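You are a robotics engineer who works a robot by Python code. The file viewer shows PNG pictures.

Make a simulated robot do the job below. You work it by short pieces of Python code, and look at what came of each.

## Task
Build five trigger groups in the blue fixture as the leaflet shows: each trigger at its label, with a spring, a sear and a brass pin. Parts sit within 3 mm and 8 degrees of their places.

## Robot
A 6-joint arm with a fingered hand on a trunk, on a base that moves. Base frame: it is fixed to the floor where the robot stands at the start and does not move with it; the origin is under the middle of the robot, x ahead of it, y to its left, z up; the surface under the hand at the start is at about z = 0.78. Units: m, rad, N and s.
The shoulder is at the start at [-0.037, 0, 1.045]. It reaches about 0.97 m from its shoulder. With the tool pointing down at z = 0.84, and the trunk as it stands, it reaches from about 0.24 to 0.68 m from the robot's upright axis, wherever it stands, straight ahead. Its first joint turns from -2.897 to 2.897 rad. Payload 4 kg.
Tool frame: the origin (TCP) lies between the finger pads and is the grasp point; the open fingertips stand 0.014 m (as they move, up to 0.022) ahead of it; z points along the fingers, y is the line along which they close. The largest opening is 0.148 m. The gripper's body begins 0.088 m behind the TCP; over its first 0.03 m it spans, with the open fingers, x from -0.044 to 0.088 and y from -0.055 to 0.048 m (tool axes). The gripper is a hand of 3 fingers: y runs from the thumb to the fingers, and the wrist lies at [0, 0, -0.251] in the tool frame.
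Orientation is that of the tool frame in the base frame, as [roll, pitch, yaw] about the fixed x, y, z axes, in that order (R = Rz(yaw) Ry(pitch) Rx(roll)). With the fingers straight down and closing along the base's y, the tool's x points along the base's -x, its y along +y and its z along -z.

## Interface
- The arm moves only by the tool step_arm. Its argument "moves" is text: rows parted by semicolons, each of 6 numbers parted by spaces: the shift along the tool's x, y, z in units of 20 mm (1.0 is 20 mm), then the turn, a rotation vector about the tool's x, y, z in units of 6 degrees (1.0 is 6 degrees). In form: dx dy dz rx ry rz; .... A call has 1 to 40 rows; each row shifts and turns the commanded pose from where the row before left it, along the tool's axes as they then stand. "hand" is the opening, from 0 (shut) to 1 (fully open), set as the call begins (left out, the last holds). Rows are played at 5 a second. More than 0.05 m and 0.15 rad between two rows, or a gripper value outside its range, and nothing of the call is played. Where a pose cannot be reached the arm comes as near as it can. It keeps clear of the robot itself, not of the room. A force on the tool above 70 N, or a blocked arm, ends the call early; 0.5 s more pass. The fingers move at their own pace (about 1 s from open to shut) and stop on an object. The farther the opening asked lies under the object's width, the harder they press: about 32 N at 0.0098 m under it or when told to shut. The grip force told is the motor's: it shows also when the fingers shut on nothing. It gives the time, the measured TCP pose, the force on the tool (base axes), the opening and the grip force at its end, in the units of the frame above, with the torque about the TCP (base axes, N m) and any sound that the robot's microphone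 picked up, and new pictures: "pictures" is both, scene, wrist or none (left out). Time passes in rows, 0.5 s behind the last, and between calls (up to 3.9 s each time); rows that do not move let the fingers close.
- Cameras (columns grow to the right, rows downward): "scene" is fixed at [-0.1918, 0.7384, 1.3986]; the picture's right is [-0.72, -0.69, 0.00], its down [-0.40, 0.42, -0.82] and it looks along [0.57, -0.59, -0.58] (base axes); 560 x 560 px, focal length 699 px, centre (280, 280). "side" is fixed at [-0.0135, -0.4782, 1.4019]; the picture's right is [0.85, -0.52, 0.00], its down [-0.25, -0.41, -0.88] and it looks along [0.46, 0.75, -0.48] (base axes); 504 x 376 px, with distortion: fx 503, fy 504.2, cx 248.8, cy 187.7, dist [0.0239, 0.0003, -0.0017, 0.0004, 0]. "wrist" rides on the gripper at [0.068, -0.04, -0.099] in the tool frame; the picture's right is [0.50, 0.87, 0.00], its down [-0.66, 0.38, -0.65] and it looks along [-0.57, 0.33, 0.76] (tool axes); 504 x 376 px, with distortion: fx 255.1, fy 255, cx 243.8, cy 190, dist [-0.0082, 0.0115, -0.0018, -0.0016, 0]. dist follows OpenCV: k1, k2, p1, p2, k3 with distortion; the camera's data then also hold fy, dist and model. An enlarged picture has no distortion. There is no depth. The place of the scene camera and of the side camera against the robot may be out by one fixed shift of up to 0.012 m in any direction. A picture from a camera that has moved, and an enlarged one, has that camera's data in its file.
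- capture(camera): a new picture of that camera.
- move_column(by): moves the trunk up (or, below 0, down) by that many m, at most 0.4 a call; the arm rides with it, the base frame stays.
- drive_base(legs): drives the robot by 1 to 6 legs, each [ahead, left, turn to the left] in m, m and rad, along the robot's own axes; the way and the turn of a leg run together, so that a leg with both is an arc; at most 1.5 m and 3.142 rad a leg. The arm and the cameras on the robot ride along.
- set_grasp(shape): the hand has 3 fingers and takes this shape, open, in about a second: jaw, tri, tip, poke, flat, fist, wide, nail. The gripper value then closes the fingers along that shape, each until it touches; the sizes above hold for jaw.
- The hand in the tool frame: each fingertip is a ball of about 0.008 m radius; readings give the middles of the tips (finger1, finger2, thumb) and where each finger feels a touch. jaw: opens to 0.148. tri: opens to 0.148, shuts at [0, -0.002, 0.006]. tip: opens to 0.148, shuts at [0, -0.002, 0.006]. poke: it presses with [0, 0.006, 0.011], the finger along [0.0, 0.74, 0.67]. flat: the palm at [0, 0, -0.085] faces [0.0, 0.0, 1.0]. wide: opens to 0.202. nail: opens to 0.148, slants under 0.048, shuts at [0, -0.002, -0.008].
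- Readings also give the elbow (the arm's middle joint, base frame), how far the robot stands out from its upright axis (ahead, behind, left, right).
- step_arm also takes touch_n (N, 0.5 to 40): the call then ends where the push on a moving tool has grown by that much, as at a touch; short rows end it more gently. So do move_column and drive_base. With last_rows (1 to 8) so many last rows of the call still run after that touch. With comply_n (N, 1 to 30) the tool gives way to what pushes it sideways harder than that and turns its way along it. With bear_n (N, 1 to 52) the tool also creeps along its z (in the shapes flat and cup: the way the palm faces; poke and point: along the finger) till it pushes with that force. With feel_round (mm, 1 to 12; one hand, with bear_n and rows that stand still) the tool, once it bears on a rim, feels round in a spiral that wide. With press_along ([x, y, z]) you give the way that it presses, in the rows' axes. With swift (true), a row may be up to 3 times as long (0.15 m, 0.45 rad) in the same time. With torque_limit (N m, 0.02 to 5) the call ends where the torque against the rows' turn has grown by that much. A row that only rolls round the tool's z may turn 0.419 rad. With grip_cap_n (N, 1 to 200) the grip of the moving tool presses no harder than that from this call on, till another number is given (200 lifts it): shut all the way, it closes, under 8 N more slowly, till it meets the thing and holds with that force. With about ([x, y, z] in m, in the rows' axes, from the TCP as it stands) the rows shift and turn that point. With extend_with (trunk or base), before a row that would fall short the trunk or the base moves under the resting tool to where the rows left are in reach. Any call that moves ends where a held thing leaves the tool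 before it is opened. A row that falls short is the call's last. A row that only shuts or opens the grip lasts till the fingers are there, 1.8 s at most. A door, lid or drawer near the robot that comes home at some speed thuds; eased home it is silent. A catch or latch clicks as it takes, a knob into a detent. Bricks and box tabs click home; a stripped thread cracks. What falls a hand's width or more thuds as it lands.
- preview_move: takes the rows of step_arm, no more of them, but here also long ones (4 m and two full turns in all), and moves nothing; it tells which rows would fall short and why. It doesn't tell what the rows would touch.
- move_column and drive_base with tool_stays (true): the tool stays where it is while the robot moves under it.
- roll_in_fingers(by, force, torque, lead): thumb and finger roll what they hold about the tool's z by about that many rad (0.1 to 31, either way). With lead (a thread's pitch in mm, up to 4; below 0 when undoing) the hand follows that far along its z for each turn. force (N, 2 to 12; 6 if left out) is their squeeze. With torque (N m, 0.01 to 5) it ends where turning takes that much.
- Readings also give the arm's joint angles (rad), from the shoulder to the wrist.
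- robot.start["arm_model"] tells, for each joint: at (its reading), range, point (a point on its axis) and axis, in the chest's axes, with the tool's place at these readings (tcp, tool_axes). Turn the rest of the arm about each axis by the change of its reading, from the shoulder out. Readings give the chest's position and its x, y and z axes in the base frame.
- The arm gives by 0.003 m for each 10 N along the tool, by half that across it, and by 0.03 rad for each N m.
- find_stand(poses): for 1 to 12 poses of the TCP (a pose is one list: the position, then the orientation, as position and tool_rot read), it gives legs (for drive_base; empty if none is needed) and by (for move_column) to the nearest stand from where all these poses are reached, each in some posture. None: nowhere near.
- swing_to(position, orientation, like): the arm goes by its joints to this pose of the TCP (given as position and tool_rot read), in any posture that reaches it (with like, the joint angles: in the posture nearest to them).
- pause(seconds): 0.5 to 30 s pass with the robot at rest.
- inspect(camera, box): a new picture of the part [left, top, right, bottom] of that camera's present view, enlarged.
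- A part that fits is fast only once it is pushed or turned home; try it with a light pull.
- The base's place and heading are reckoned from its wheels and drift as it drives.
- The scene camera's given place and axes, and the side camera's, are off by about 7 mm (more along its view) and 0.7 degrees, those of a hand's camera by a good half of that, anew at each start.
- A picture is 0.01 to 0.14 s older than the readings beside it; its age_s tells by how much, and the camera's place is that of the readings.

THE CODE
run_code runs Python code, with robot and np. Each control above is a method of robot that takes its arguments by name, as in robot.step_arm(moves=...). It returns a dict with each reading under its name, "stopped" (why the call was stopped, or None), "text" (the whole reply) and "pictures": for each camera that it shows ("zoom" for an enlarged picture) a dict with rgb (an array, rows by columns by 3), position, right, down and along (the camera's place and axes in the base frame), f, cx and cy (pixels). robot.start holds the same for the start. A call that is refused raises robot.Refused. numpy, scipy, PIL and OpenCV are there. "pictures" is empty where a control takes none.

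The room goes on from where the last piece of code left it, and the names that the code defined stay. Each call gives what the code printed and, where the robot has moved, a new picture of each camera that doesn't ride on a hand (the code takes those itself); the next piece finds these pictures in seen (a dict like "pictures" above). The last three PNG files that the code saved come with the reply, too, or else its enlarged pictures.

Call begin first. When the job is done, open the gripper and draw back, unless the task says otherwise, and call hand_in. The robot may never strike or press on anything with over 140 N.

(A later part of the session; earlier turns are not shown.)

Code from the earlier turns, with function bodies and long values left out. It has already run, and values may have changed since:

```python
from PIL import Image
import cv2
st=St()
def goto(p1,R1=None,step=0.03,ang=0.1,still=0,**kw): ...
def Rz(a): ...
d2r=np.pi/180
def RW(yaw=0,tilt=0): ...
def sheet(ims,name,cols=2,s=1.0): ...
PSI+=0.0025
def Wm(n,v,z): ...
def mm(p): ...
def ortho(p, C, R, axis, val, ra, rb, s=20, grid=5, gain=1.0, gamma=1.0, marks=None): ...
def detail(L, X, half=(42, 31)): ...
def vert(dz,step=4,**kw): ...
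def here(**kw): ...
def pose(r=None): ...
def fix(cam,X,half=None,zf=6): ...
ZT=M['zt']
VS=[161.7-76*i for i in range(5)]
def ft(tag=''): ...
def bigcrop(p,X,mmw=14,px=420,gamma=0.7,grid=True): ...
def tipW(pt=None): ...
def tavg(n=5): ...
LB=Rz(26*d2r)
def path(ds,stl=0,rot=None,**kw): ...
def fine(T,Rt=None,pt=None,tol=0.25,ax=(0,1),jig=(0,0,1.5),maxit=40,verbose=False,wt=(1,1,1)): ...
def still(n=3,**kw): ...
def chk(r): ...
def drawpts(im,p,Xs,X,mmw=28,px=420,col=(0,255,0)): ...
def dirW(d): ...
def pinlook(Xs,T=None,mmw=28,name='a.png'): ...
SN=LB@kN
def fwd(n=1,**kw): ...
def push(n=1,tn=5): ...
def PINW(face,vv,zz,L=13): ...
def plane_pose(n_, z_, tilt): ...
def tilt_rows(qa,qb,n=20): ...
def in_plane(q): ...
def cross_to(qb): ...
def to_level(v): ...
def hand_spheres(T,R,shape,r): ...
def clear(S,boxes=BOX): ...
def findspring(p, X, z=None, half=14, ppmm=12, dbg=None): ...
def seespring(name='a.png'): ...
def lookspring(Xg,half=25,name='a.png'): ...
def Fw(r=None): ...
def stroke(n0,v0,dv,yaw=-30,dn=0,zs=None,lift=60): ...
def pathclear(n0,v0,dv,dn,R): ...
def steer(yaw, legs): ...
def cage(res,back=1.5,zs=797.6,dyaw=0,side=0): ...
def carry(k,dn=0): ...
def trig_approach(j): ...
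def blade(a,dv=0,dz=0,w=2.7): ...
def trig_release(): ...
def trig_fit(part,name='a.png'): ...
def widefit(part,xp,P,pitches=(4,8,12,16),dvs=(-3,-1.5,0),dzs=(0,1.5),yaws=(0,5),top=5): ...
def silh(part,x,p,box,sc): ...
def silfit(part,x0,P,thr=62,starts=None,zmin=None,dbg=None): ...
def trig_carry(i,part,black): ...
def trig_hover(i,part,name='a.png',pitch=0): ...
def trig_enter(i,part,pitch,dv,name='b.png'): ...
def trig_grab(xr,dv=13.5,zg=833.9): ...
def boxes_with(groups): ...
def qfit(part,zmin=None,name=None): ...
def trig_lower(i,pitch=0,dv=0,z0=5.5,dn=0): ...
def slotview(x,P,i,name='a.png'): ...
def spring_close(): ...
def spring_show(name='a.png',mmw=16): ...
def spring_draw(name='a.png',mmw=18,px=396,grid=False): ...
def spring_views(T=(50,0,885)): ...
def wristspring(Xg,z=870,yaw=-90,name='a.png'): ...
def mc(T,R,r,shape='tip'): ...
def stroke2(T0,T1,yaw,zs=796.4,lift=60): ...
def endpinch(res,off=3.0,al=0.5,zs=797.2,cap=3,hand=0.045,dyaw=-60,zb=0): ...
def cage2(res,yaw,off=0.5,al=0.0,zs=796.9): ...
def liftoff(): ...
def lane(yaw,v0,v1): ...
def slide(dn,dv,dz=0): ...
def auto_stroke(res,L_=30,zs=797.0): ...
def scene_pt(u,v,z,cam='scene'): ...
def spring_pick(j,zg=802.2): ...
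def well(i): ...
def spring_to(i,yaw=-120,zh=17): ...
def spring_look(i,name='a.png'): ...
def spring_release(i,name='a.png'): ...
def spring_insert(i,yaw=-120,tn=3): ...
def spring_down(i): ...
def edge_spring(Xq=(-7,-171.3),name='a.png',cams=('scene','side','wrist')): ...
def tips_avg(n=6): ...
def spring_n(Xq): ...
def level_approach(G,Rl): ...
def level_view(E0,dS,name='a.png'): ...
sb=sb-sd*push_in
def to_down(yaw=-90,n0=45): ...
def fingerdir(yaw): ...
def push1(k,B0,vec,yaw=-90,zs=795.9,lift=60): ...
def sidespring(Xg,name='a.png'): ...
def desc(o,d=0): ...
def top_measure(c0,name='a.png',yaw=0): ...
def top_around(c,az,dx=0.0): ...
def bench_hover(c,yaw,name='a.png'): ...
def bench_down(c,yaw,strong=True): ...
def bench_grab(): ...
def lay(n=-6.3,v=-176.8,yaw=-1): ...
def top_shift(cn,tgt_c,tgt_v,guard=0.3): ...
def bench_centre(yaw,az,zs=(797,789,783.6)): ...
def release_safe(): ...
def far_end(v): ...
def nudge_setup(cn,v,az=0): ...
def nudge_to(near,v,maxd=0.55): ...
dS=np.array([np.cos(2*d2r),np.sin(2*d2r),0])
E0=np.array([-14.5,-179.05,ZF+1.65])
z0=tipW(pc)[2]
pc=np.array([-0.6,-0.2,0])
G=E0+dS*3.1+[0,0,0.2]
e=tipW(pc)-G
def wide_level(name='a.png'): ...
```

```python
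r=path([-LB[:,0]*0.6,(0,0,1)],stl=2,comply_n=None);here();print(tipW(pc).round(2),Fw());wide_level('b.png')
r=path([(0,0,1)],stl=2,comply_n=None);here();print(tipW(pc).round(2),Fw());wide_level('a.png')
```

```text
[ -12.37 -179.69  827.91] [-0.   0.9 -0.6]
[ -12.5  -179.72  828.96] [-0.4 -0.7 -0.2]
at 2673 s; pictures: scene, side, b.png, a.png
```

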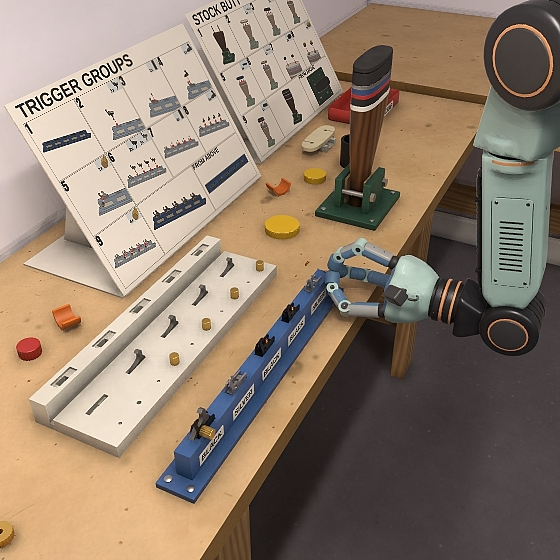

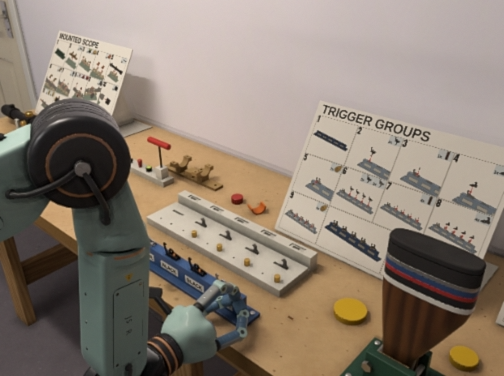

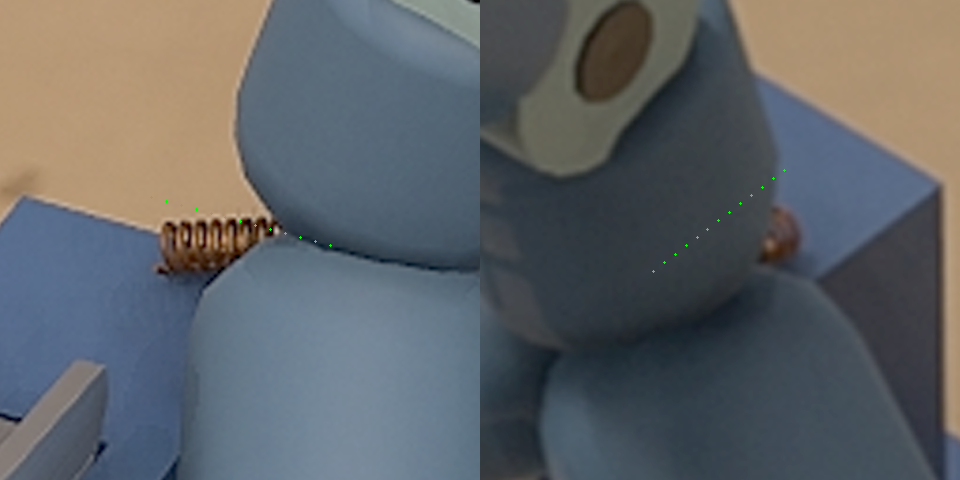

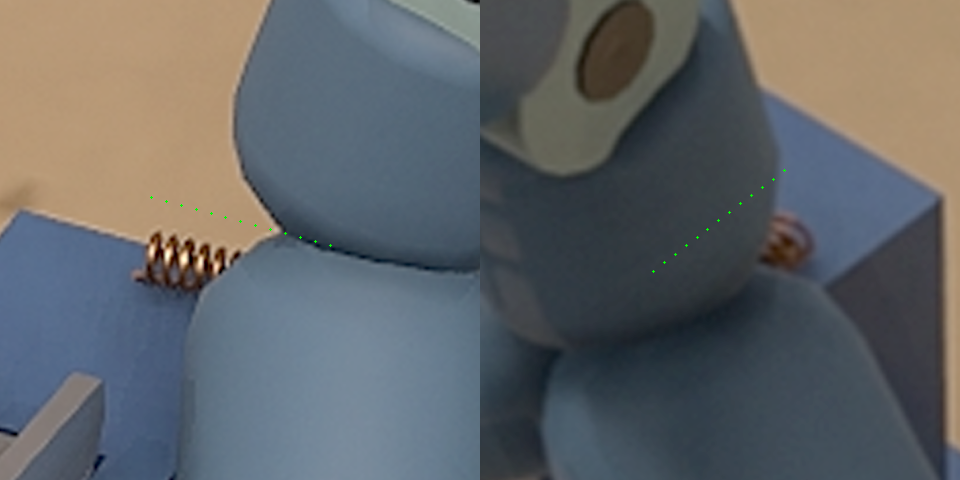

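```python
path([-SN]*6,stl=1);to_down(yaw=-30)
chk(goto(Wm(105,118,850),RW(-30),step=0.02,ang=0.1,hand=0.5,still=3));print(here())
X=np.array([112,120,ZT]);p=detail(st.L,X,(120,90))
im=ortho(p,p['C'],p['R'],'z',ZT,(100,160),(88,150),s=12,gamma=0.9)
P=[fix('scene',X,half=(45,45)),fix('side',X,half=(45,45))]
Image.fromarray(im).save('b.png');sheet([bigcrop(q,X,70,560,gamma=0.9,grid=False) for q in P],'a.png',2)
```

```text
crossed 20 None [-0.002, 0.532, 0.0, 1.297, -0.003, 1.133, 1.066] [ 44.4  -0.6 940.3]
[103.78386078 118.90717183 849.89381102]
at 2697 s; pictures: scene, side, b.png, a.png
```

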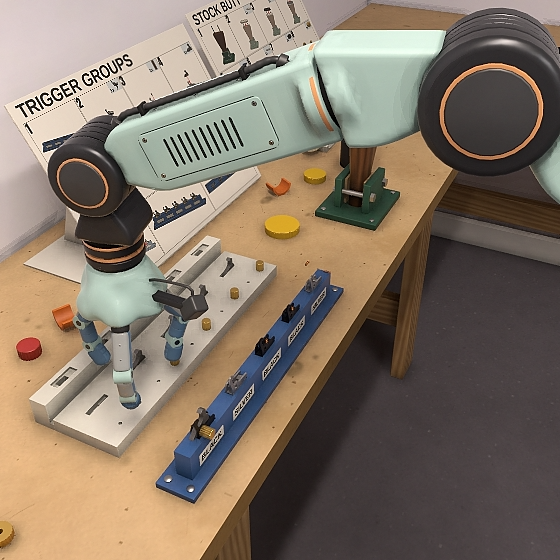

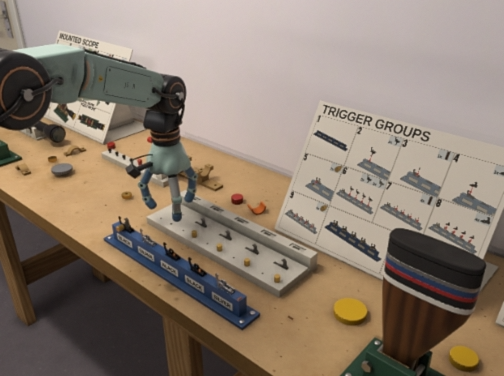

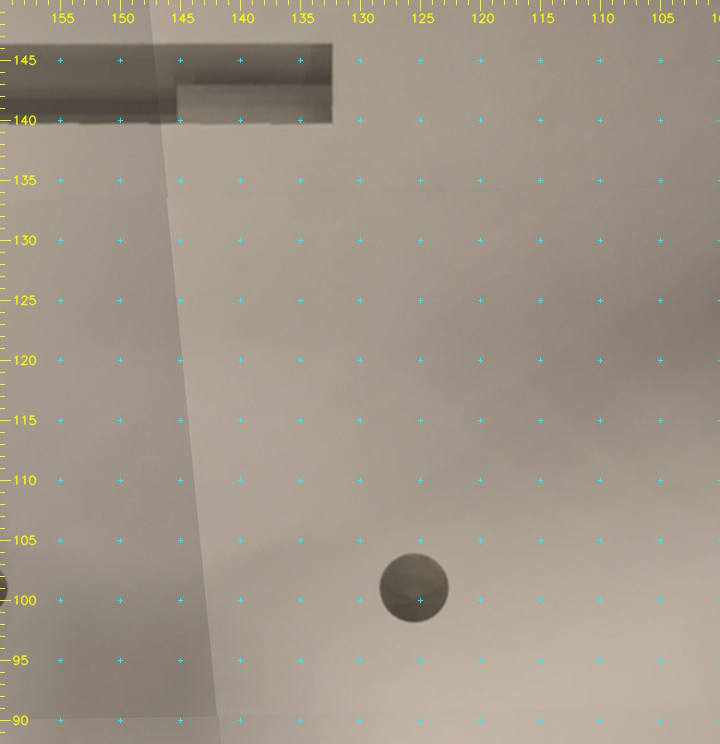

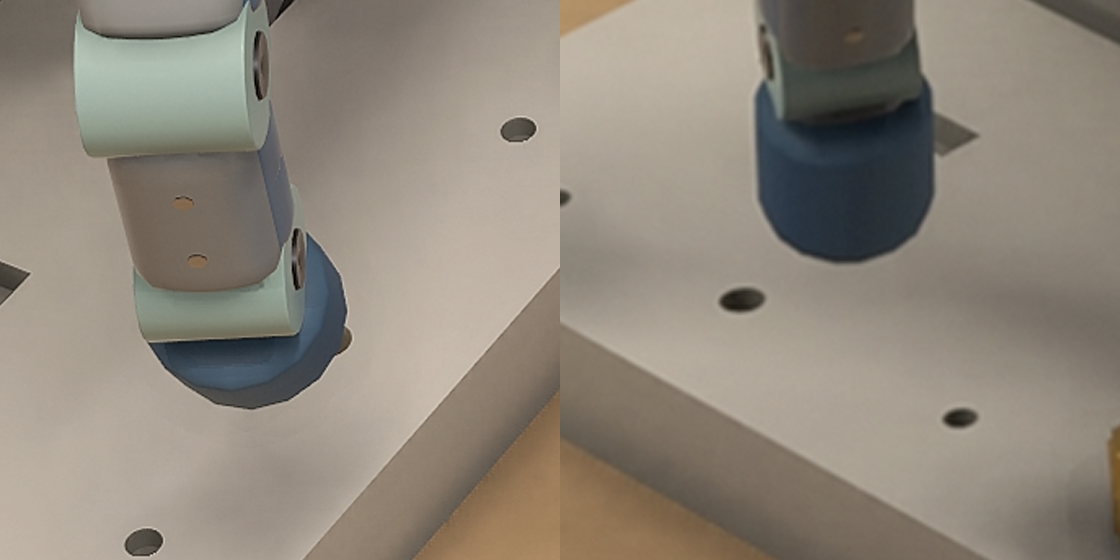

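```python
print(VS)
X=np.array([101,VS[0],ZT]);p=detail(st.L,X,(60,50));im=ortho(p,p['C'],p['R'],'z',ZT,(VS[0]-8,VS[0]+8),(93,109),s=30,gamma=0.9);Image.fromarray(im).save('b.png')
chk(goto(Wm(60,60,900),RW(-30),step=0.02,hand=0.14));chk(goto(Wm(-5,-170,890),RW(0),step=0.025,ang=0.1))
res=top_measure((-5,-179))
```

```text
[161.7, 85.69999999999999, 9.699999999999989, -66.30000000000001, -142.3]
{'c': array([  -5.38, -180.42]), 'az': 4.1, 'L': 11.2, 'W': 3.3}
at 2702 s; pictures: scene, side, b.png, a.png
```

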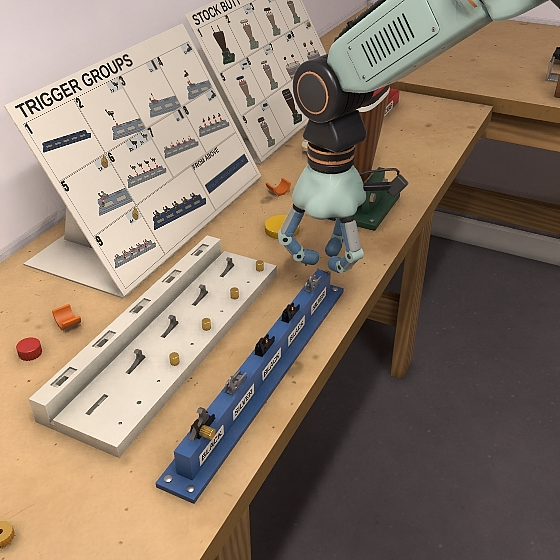

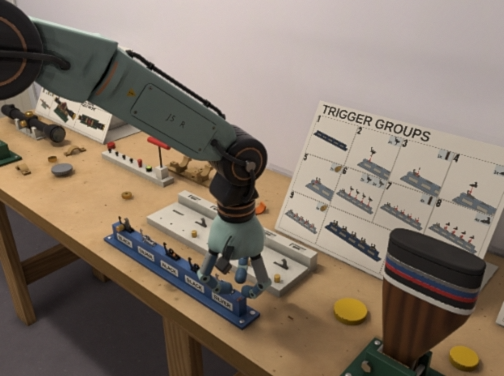

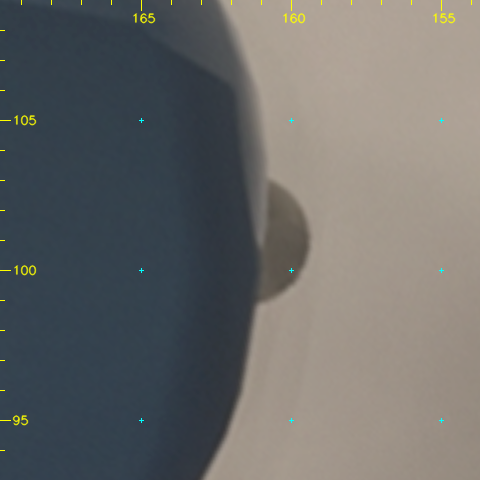

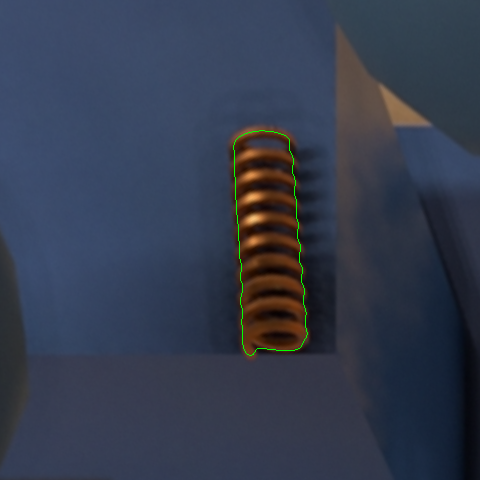

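```python
x=top_around((-5.25,-179.8),3)
if 823.25<x[2]<824.0 and not st.r.get('touch'):
    still(7,hand=0.0,grip_cap_n=5);ft()
    r=path([(0,0.3,1)]*2+[(0,0,2)]*2,comply_n=None,stl=1);ft();here();edge_spring((-7,-179),cams=('wrist','scene','side'))
```

```text
fine 2 err [ 0.2   0.51 -0.03] [0.3 1.5 2.7]
[  -5.68 -178.99  823.34] [-0.4 -1.1  0.3] None None
 r [7.8 9.4 9.1] z [-8.5 -8.  -9.6] w 0.0018 gf 3.6 F [0.4, -1.0, -0.1] touch [[3.2, -0.4, -2.9], [-4.5, -0.7, -3.4], [-0.8, -2.7, -2.9]]
 r [7.8 9.4 9.1] z [-8.5 -8.  -9.6] w 0.0018 gf 3.1 F [0.1, 0.7, -0.3] touch [[2.0, -0.2, -2.9], [-5.3, -1.1, -3.6], [-1.8, -3.0, -3.0]]
at 2716 s; pictures: scene, side, a.png
```

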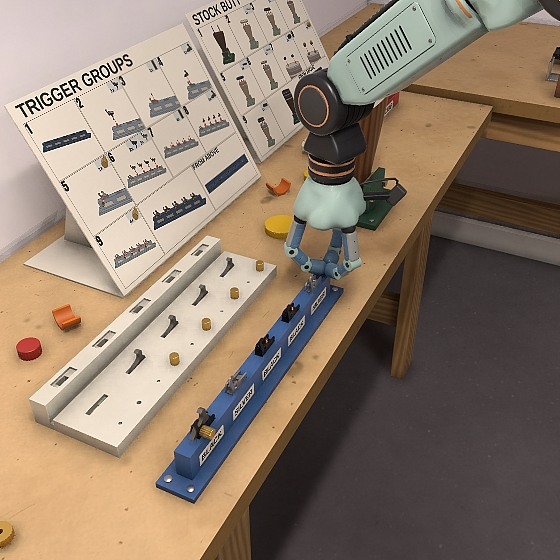

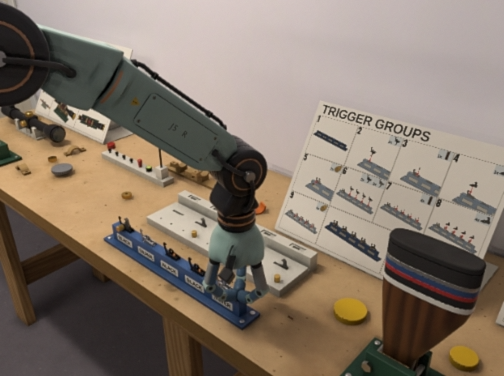

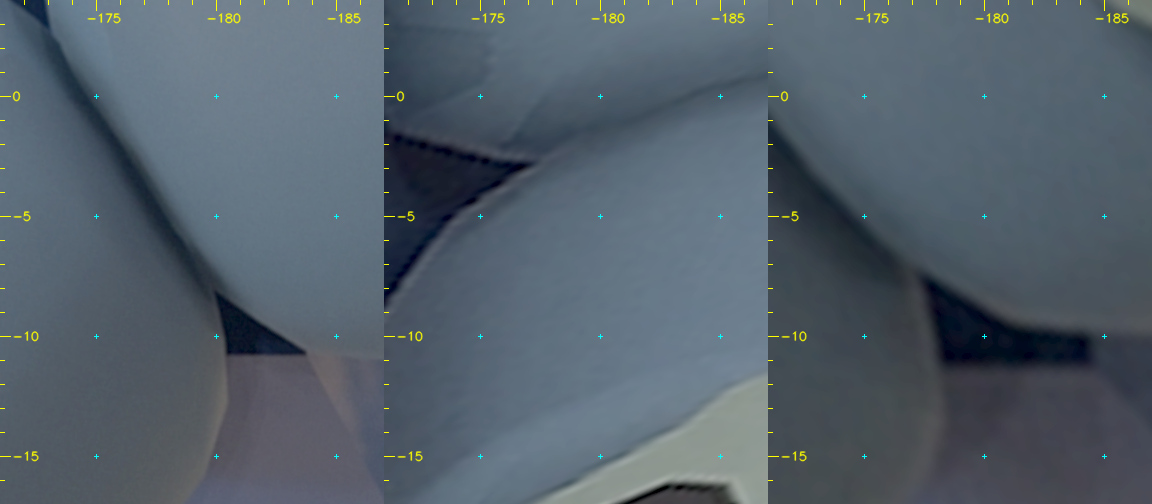

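```python
chk(goto(Wm(10,-180,845),step=0.01));chk(goto(Wm(95,-150,845),RW(-20),step=0.015,ang=0.1));chk(goto(Wm(108,150,830),RW(-70),step=0.022,ang=0.1))
r=chk(goto(Wm(108,150,808),RW(-70),step=0.008,still=1,touch_n=4));ft();x=here();print(x.round(2))
r=chk(vert(ZT+2-x[2],step=1.5,stl=1,touch_n=3));x=here()
for k in range(3):
    if x[2]<ZT+1.25 or r['stopped'] or Fw()[2]>1.8: break
    r=chk(vert(-0.8,stl=2,touch_n=2.5));x=here()
print(x.round(2),r['stopped']);ft()
still(5,hand=0.045);still(3,hand=0.1);here()
def trayview(c=(104,154),name='a.png',half=14,cams=('wrist','scene','side')):
    X=np.array([*c,ZT+1.65]);ims=[];res=None
    for c_ in cams:
        if c_=='wrist':
            p=detail(st.L,X,(44,36));res,_=findspring(p,X,half=half,ppmm=16);ims.append(ortho(p,p['C'],p['R'],'z',ZT+1.65,(c[1]-half,c[1]+half),(c[0]-half,c[0]+half),s=16,gamma=0.8)[:448,:448])
        else: ims.append(bigcrop(fix(c_,X,half=(22,22)),X,2*half,448,gamma=0.8,grid=False))
    sheet(ims,name,3);print(res);return res
res=trayview()
```

```text
r [8.6 9.4 9.1] z [-7.9 -8.  -9.6] w 0.0018 gf 3.9 F [-0.3, 1.1, -0.6] touch [[3.2, -0.2, -3.4], [-5.6, -1.3, -2.3], [-2.5, -3.0, -2.1]]
[107.   150.   808.54]
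[107.05 150.19 797.57] None
 r [8.6 9.4 9.1] z [-7.9 -8.  -9.6] w 0.0018 gf 3.6 F [0.7, -0.4, 0.5] touch [[2.3, 1.3, -3.3], [-4.9, -1.7, -2.6], [-2.6, -2.6, -3.3]]
{'c': array([105.91, 147.01]), 'az': -81.7, 'L': 11.3, 'W': 3.5}
at 2729 s; pictures: scene, side, a.png
```

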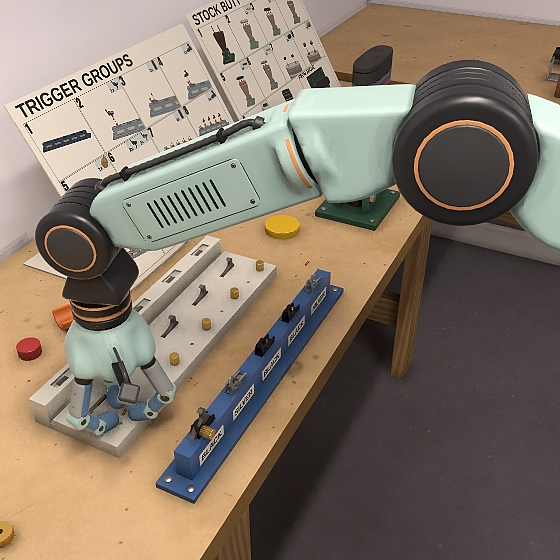

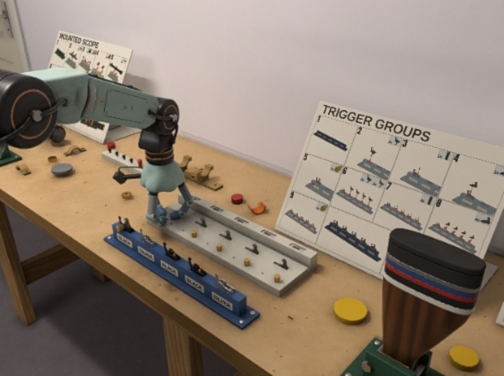

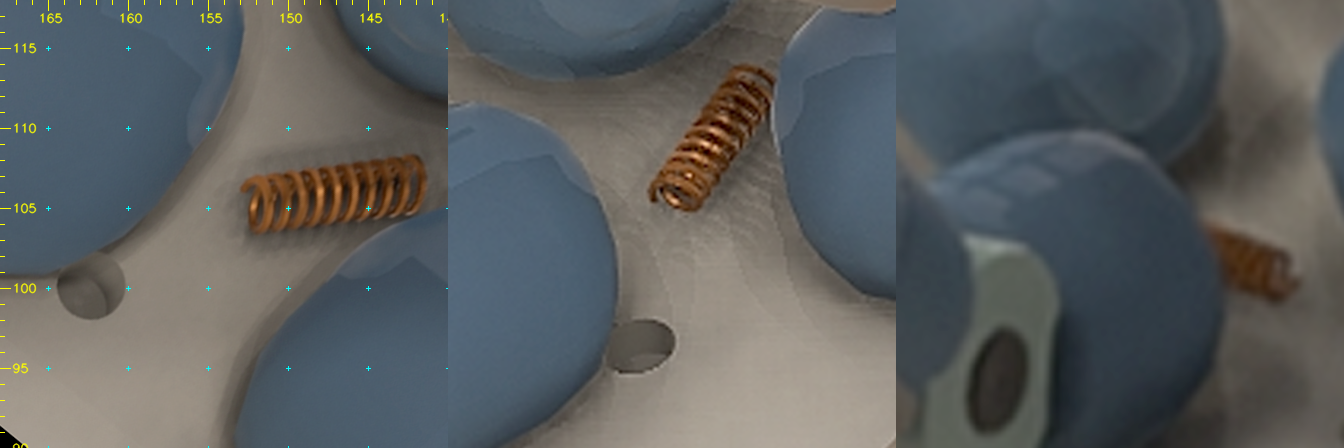

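```python
HO=np.array([101.0,161.65])
def uv(az): return np.array([np.cos(az*d2r),np.sin(az*d2r)]),np.array([-np.sin(az*d2r),np.cos(az*d2r)])
def tray_down(T,yaw,zt=ZT+1.05,hand=0.085,tol=0.3):
    x=here()
    if x[2]<ZT+6: chk(vert(3,step=1));chk(vert(ZT+10-x[2]-3,step=3))
    chk(goto(Wm(*T,ZT+12),RW(yaw),step=0.005,ang=0.08,hand=hand,still=2))
    x=fine((*T,zt+6),RW(yaw),None,tol,ax=(0,1,2),wt=(1,1,1),maxit=25)
    for k in range(8):
        r=chk(vert(-1,stl=1 if x[2]>zt+3 else 2,touch_n=2.5));x=here()
        if r['stopped'] or x[2]<zt+0.5 or r.get('touch'): break
    print('down',(x-[*T,zt]).round(2),Fw(),r['stopped'],r.get('touch'));return x
def tray_move(c,az,c2,az2):
    # az = hand yaw (spring along tool x)
    u,w=uv(az);x=tray_down(c+1.5*w,az)
    still(7,hand=0.0,grip_cap_n=4);ft();u2,w2=uv(az2);T2=np.array([*(c2+1.75*w2),ZT+1.1])
    p0,R0=pose();goto(p0+Rz(PSI)@(T2-x)*1e-3,Rz((az2-az)*d2r)@R0,step=0.003,ang=0.07,still=1);x=here()
    for k in range(3):
        e=T2-x;c_=np.round(LB.T@e)
        if not c_.any(): break
        path([LB@c_*(1 if k==0 else 0.7)],stl=1,comply_n=None);x=here()
    print('err',(x-T2).round(2));ft();still(5,hand=0.045);still(3,hand=0.1);here()
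    return trayview(c=tuple(c2.round(0)))
uH,wH=uv(100)
res=tray_move(res['c'],-81.7,HO-4.7*uH,-80)
print('rel along,across',(res['c']-HO)@uH,(res['c']-HO)@wH)
```

```text
fine 4 err [-0.   -0.06 -0.31] [-0.9 -5.   1.6]
down [-0.17  0.14  0.3 ] [-1.3  0.1  0.7] None None
 r [9.2 9.1 7.8] z [-7.7 -8.  -9.2] w 0.0024 gf 3.9 F [0.7, 0.0, -1.0] touch [[4.9, -0.1, -1.0], [-4.5, 0.7, -1.2], [0.2, -2.8, -3.3]]
err [-0.07  0.09  0.25]
 r [9.2 9.1 7.8] z [-7.7 -8.  -9.2] w 0.0024 gf 3.8 F [0.8, 0.8, -0.8] touch [[5.5, 0.0, -1.5], [-4.9, -1.2, -2.3], [0.9, -2.7, -3.0]]
{'c': array([101.96, 157.03]), 'az': -75.7, 'L': 11.7, 'W': 3.7}
rel along,across -4.716514069476657 -0.14316086207049475
at 2749 s; pictures: scene, side, a.png
```

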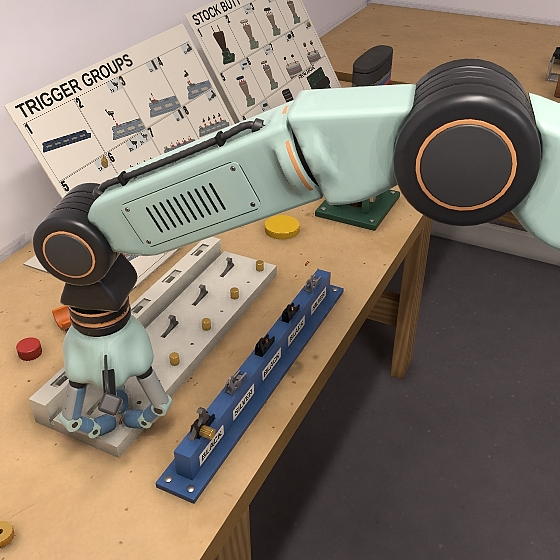

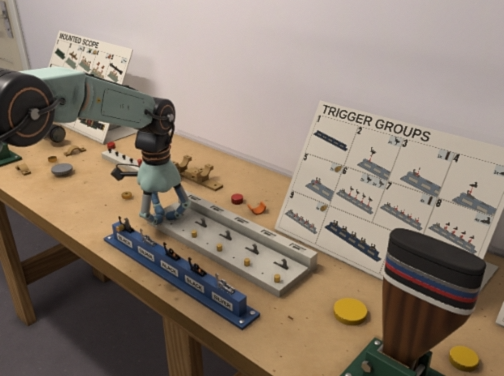

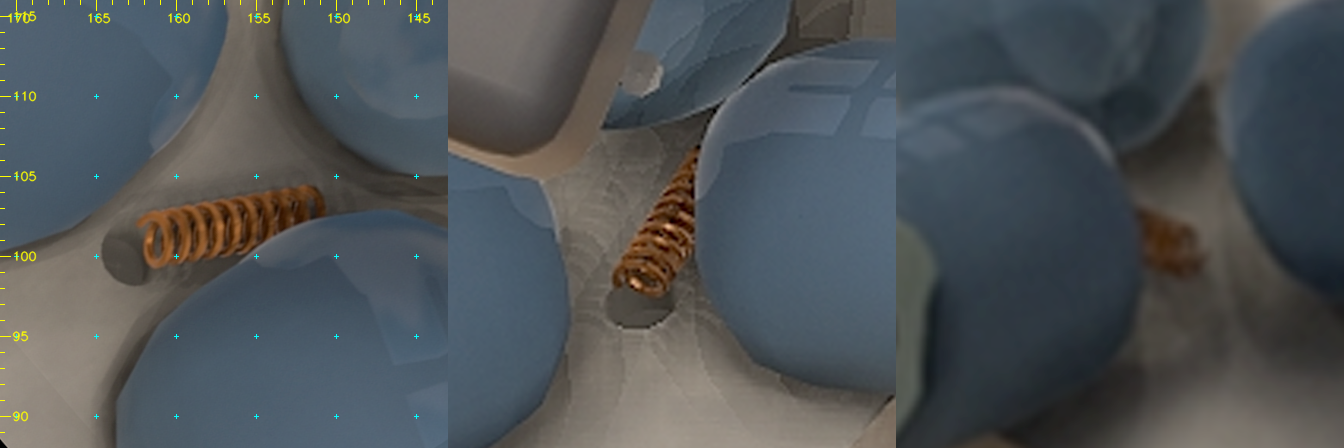

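```python
azE=102.5;uH,wH=uv(azE);T0=HO-12.3*uH
x=tray_down(T0,azE-210,zt=ZT+0.95)
def eview(name='a.png'):
    X=np.array([*(HO-4*uH),ZT+2.5]);P=[detail(st.L,X,(44,36)),fix('scene',X,half=(22,22)),fix('side',X,half=(22,22))];ims=[]
    for p in P:
        im=bigcrop(p,X,24,448,gamma=0.75,grid=False);ims.append(im)
    sheet(ims,name,3);x=mm(st.L['vp']);print('tcp along %.2f across %.2f h %.2f'%((x[:2]-HO)@uH,(x[:2]-HO)@wH,x[2]-ZT))
eview('b.png')
still(4,hand=0.05,grip_cap_n=2);still(6,hand=0.015);ft();here();eview()
```

```text
fine 12 err [-0.16  0.28 -0.06] [-2.8 -3.3  4.6]
down [ 0.13 -0.18  0.3 ] [-0.4 -0.7  0.8] None [None, None, [0.0, -0.0144, -0.0001]]
tcp along -12.50 across -0.09 h 1.25
 r [8.3 7.3 6.8] z [-8.3 -7.8 -8. ] w 0.0002 gf 2.2 F [-0.6, -1.1, 1.0] touch [[4.2, 0.9, -3.0], None, [-0.5, -4.1, -3.2]]
tcp along -12.47 across 0.02 h 1.46
at 2769 s; pictures: scene, side, b.png, a.png
```

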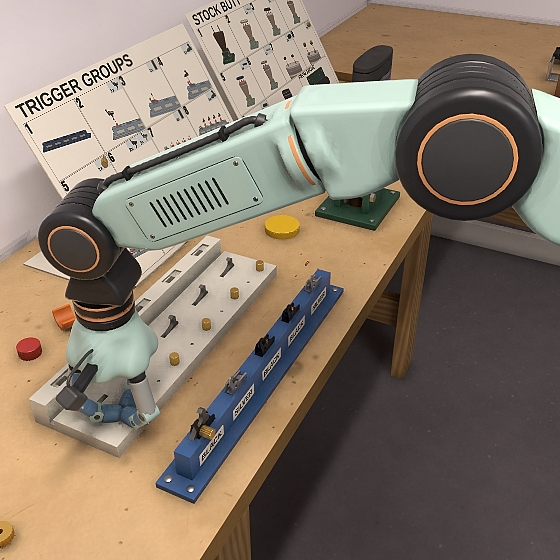

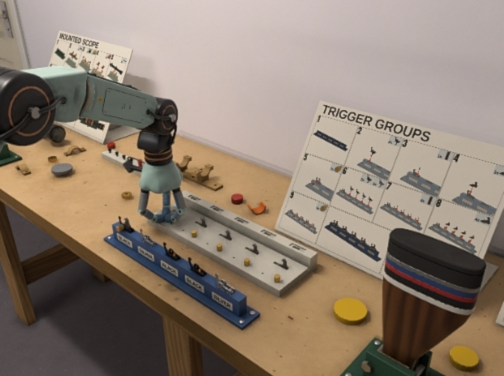

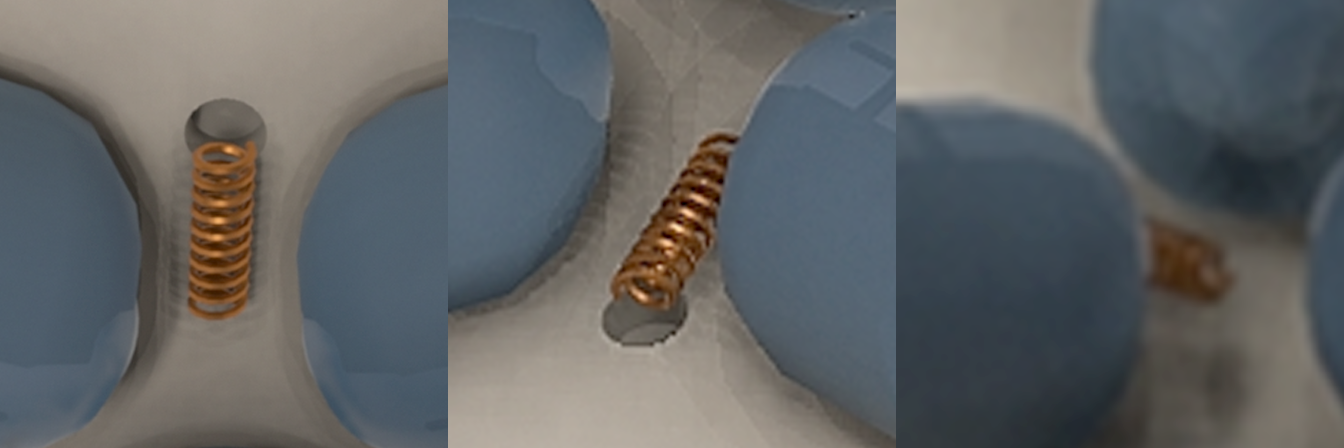

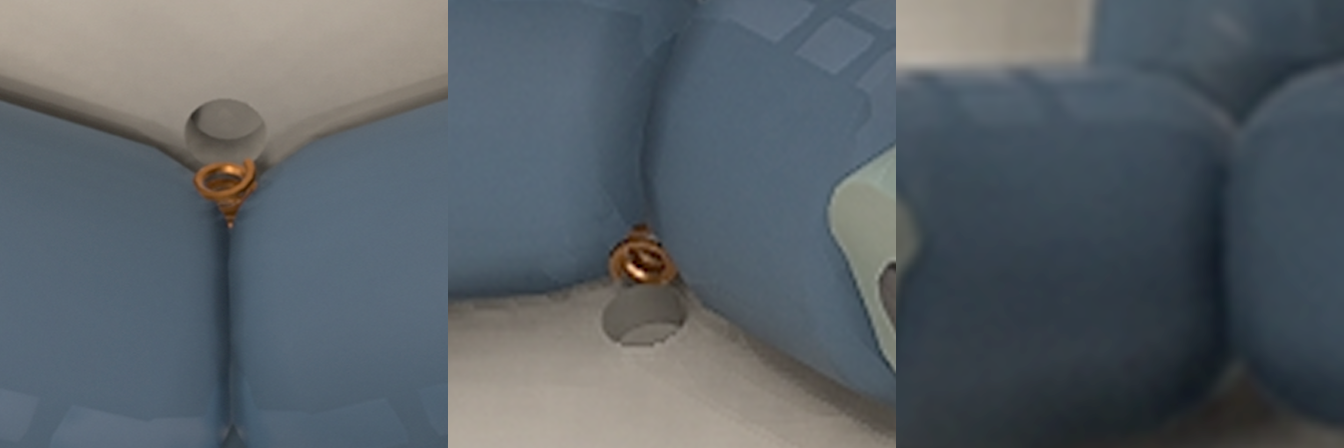

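```python
still(6,hand=0.024);ft();here();eview('b.png')
r=path([(0,0,1)]*2,stl=2,comply_n=None);here();ft();eview()
```

```text
r [10.1  9.9  9.8] z [-7.9 -7.6 -8.2] w 0.0036 gf 0.1 F [0.3, 0.4, 0.0] touch [[10.0, 5.9, -0.5], None, [0.1, -10.4, -0.3]]
tcp along -12.55 across -0.10 h 1.28
 r [9.3 9.9 9.8] z [-8.  -7.6 -8.2] w 0.0032 gf 0.0 F [-0.4, 0.4, 1.5] touch None
tcp along -12.50 across 0.06 h 2.74
at 2772 s; pictures: scene, side, b.png, a.png
```

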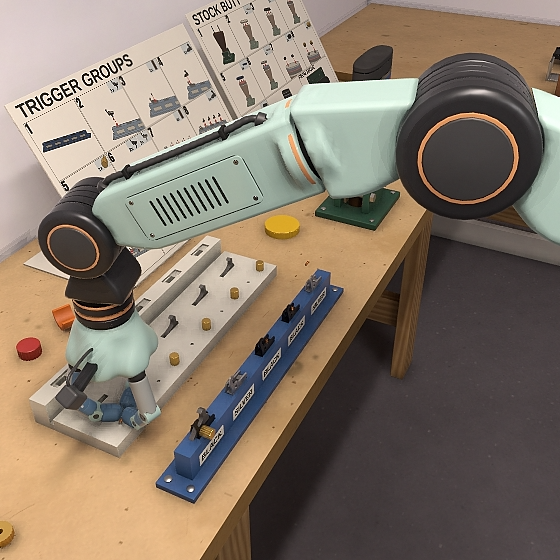

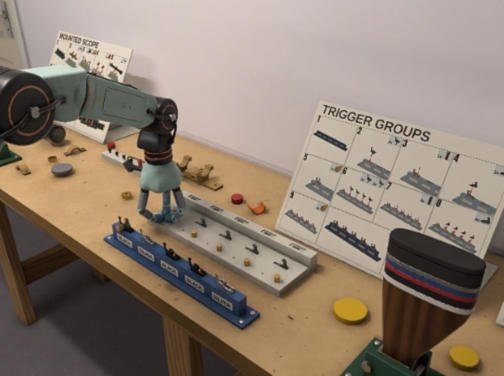

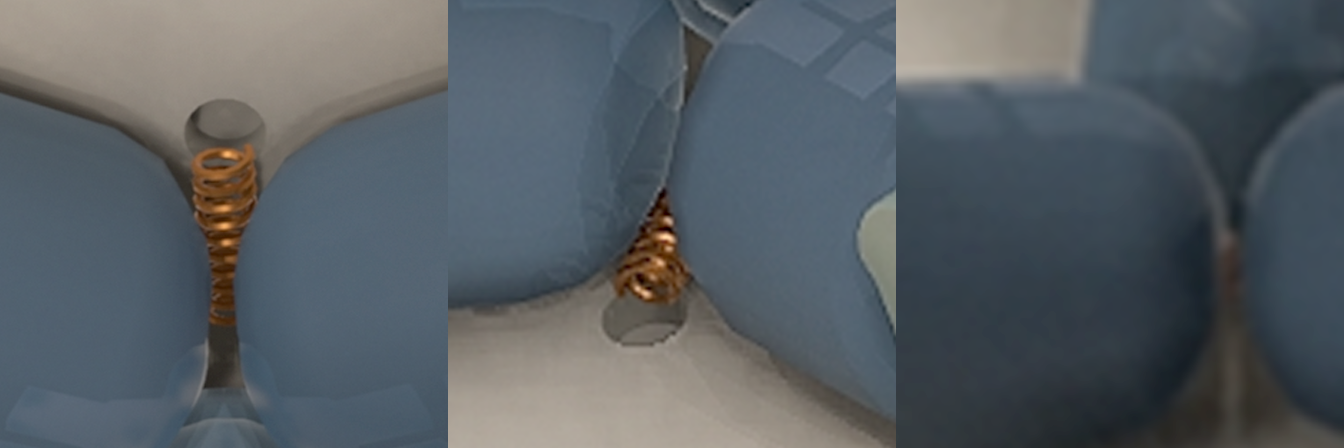

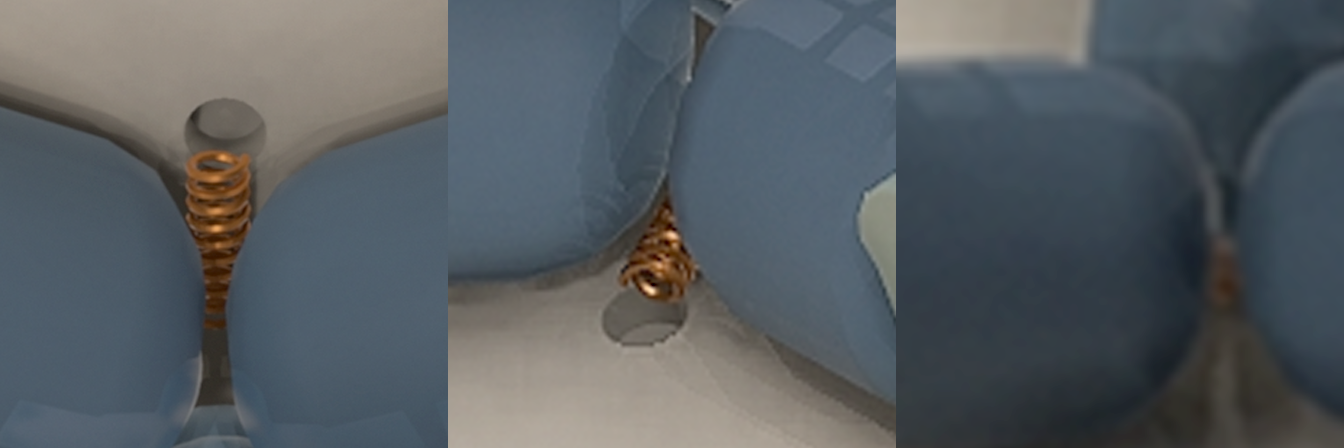

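```python
still(4,hand=0.085);chk(vert(12,step=3,stl=1));here()
def gapview():
    here();X=tipW(np.array([3.5,-2,-7.]));p=detail(st.L,X,(36,30));return bigcrop(p,X,20,280,gamma=0.6,grid=False)
ims=[]
for h in (0.024,0.021,0.018,0.015,0.012,0.008,0.004,0.0):
    still(3,hand=0.06);still(6,hand=h,grip_cap_n=2);print(h,end=' ');ft();im=gapview();cv2.putText(im,str(h),(5,20),0,0.7,(255,255,0),2);ims.append(im)
sheet(ims,'a.png',4)
```

```text
0.024  r [ 9.5  9.1 10.1] z [-8.1 -7.3 -8.1] w 0.0029 gf 0.1 F [0.4, -1.2, 0.1] touch None
0.021  r [9.7 9.3 9.1] z [-8.2 -8.2 -8.3] w 0.0024 gf 0.0 F [-0.4, 0.2, 0.2] touch None
0.018  r [7.6 7.6 6.6] z [-6.9 -7.5 -6.9] w 0.0 gf 2.1 F [-0.8, -0.4, 0.3] touch None
0.015  r [8.1 7.1 7.6] z [-7.1 -5.8 -7.5] w 0.0 gf 1.7 F [-0.7, 0.9, -0.5] touch None
0.012  r [8.2 7.9 6.4] z [-6.6 -7.4 -7.1] w 0.0 gf 2.2 F [-0.2, -1.1, 0.5] touch None
0.008  r [7.9 8.2 6.7] z [-6.9 -7.  -7.2] w 0.0 gf 1.3 F [-0.2, -0.3, -0.6] touch None
0.004  r [7.8 7.6 7.4] z [-6.3 -7.6 -6.7] w 0.0 gf 1.3 F [0.8, 0.3, -0.5] touch None
0.0  r [8.7 7.5 8.5] z [-6.9 -6.2 -8.9] w 0.0003 gf 1.4 F [0.3, -0.4, 0.5] touch None
at 2797 s; pictures: scene, side, a.png
```

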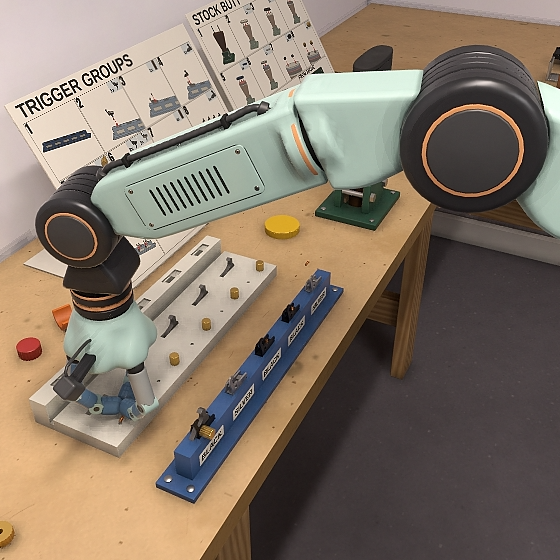

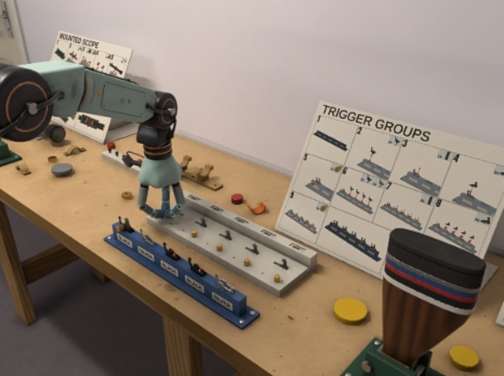

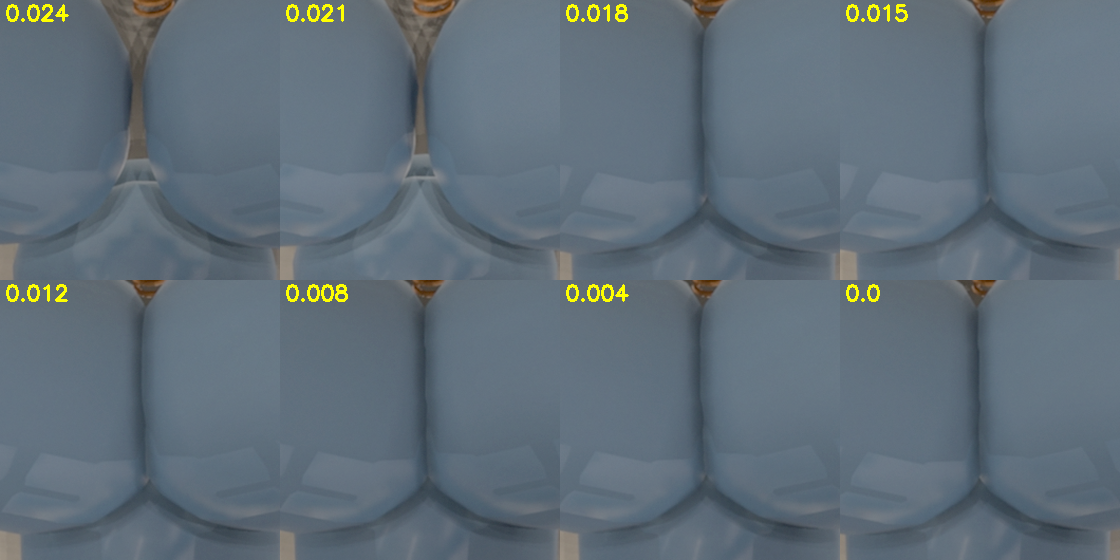

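```python
still(4,hand=0.085);here();res=trayview(c=(102,157),name='b.png');print('rel along,across',(res['c']-HO)@uH,(res['c']-HO)@wH)
x=tray_down(HO-12.4*uH,azE-210,zt=ZT+0.9)
still(4,hand=0.05,grip_cap_n=2);still(6,hand=0.0202);ft();here();eview('c.png')
def estep(al,h,ac=0.0,tries=2):
    T=np.array([*(HO+al*uH+ac*wH),ZT+h])
    for k in range(tries):
        e=T-mm(st.L['vp']);c=np.round(LB.T@e)
        if not c.any(): break
        m=int(np.abs(c).max());path([LB@c/m*(1 if k==0 else 0.65)]*m,stl=2,comply_n=None);here()
estep(-12.2,2.9);ft();eview()
```

```text
{'c': array([102.59, 156.26]), 'az': -77.8, 'L': 11.3, 'W': 3.1}
rel along,across -5.60637446453804 -0.38570113219432023
fine 23 err [-0.06  0.04 -0.15] [-2.8 -2.5  4.6]
down [0.15 0.02 0.4 ] [-0.3 -0.6  0.5] None None
 r [10.7 10.3 12.4] z [-10.2  -8.5  -9.1] w 0.0096 gf 2.1 F [-0.3, -0.6, -0.1] touch None
tcp along -12.42 across -0.13 h 1.16
 r [10.7 10.3 12.4] z [-10.2  -8.5  -9.1] w 0.0096 gf 1.7 F [-0.7, 0.3, 0.3] touch None
tcp along -12.37 across -0.12 h 3.69
at 2841 s; pictures: scene, side, b.png, c.png, a.png
```

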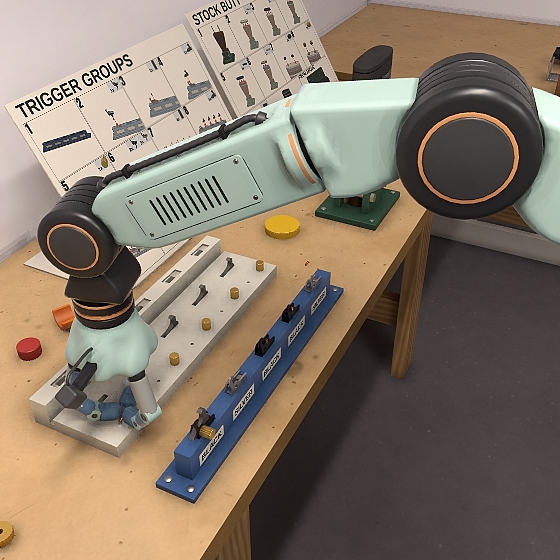

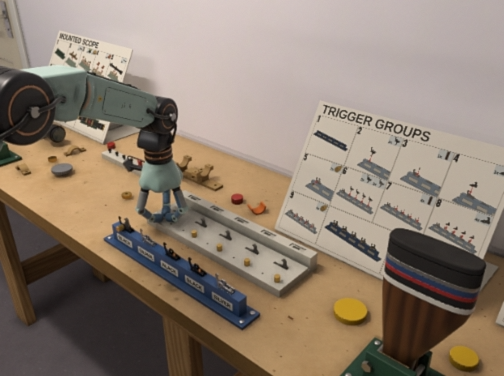

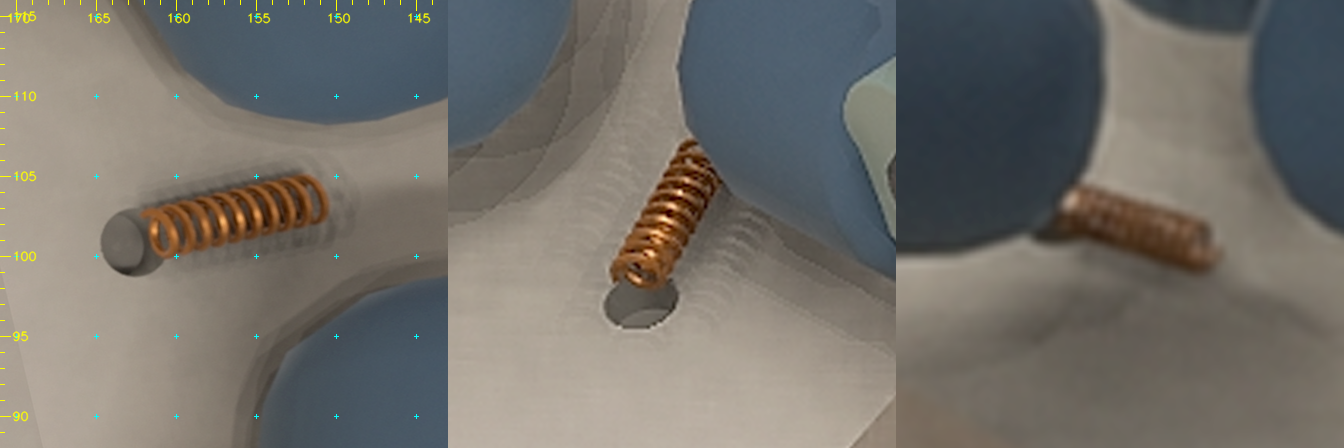

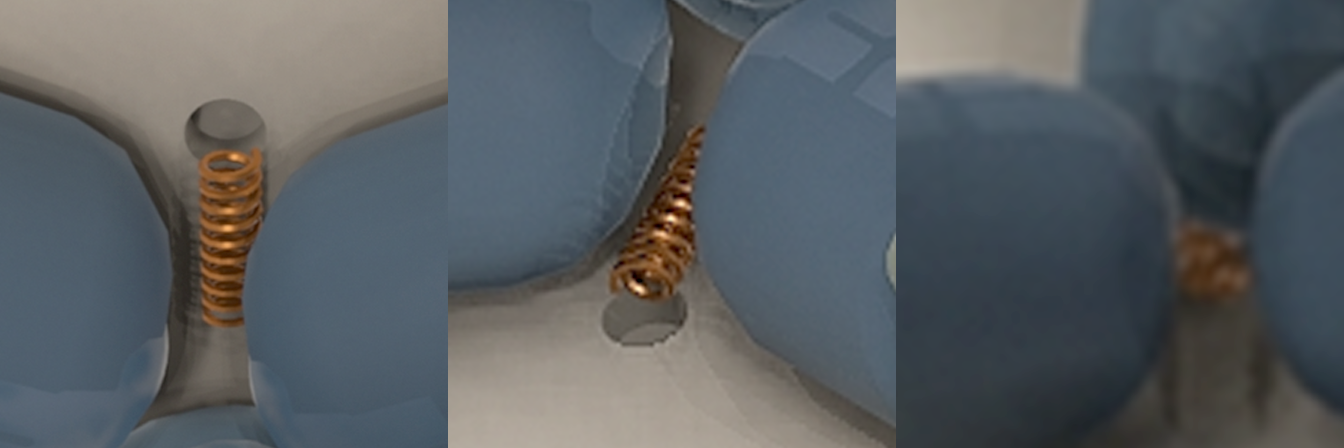

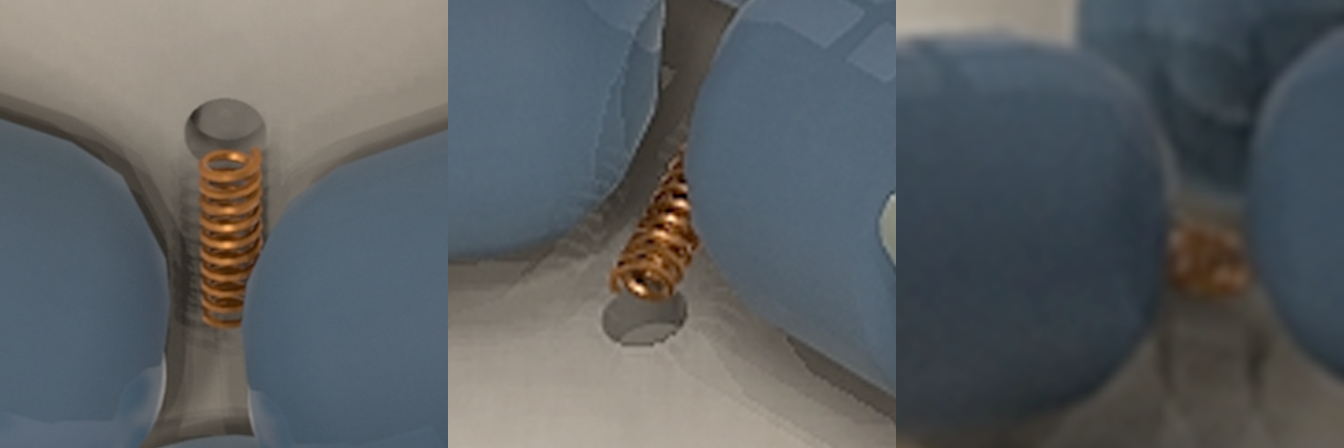

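```python
still(4,hand=0.085,grip_cap_n=8);here();estep(-12.4,1.2,tries=3);print(Fw(),st.r.get('touch'))
still(4,hand=0.05);still(6,hand=0.0202);ft();here();eview('b.png')
tp=np.array(st.r['fingertips'])*1e3
if np.hypot(tp[:,0],tp[:,1]).mean()<10.0:
    estep(-11.4,2.3);ft();eview()
```

```text
[0.7 0.6 0.4] None
 r [9.  7.9 9.2] z [-9.3 -7.8 -8.3] w 0.0035 gf 1.4 F [0.7, -0.3, -0.3] touch [[3.1, 1.0, -4.2], None, [3.3, -3.8, -3.4]]
tcp along -12.34 across -0.16 h 1.71
 r [8.9 6.8 9.2] z [-7.8 -7.7 -8.3] w 0.0023 gf 0.9 F [0.2, 0.3, 0.2] touch [[4.5, 1.0, -3.5], None, [3.2, -4.0, -2.1]]
tcp along -11.33 across 0.10 h 1.91
at 2849 s; pictures: scene, side, b.png, a.png
```

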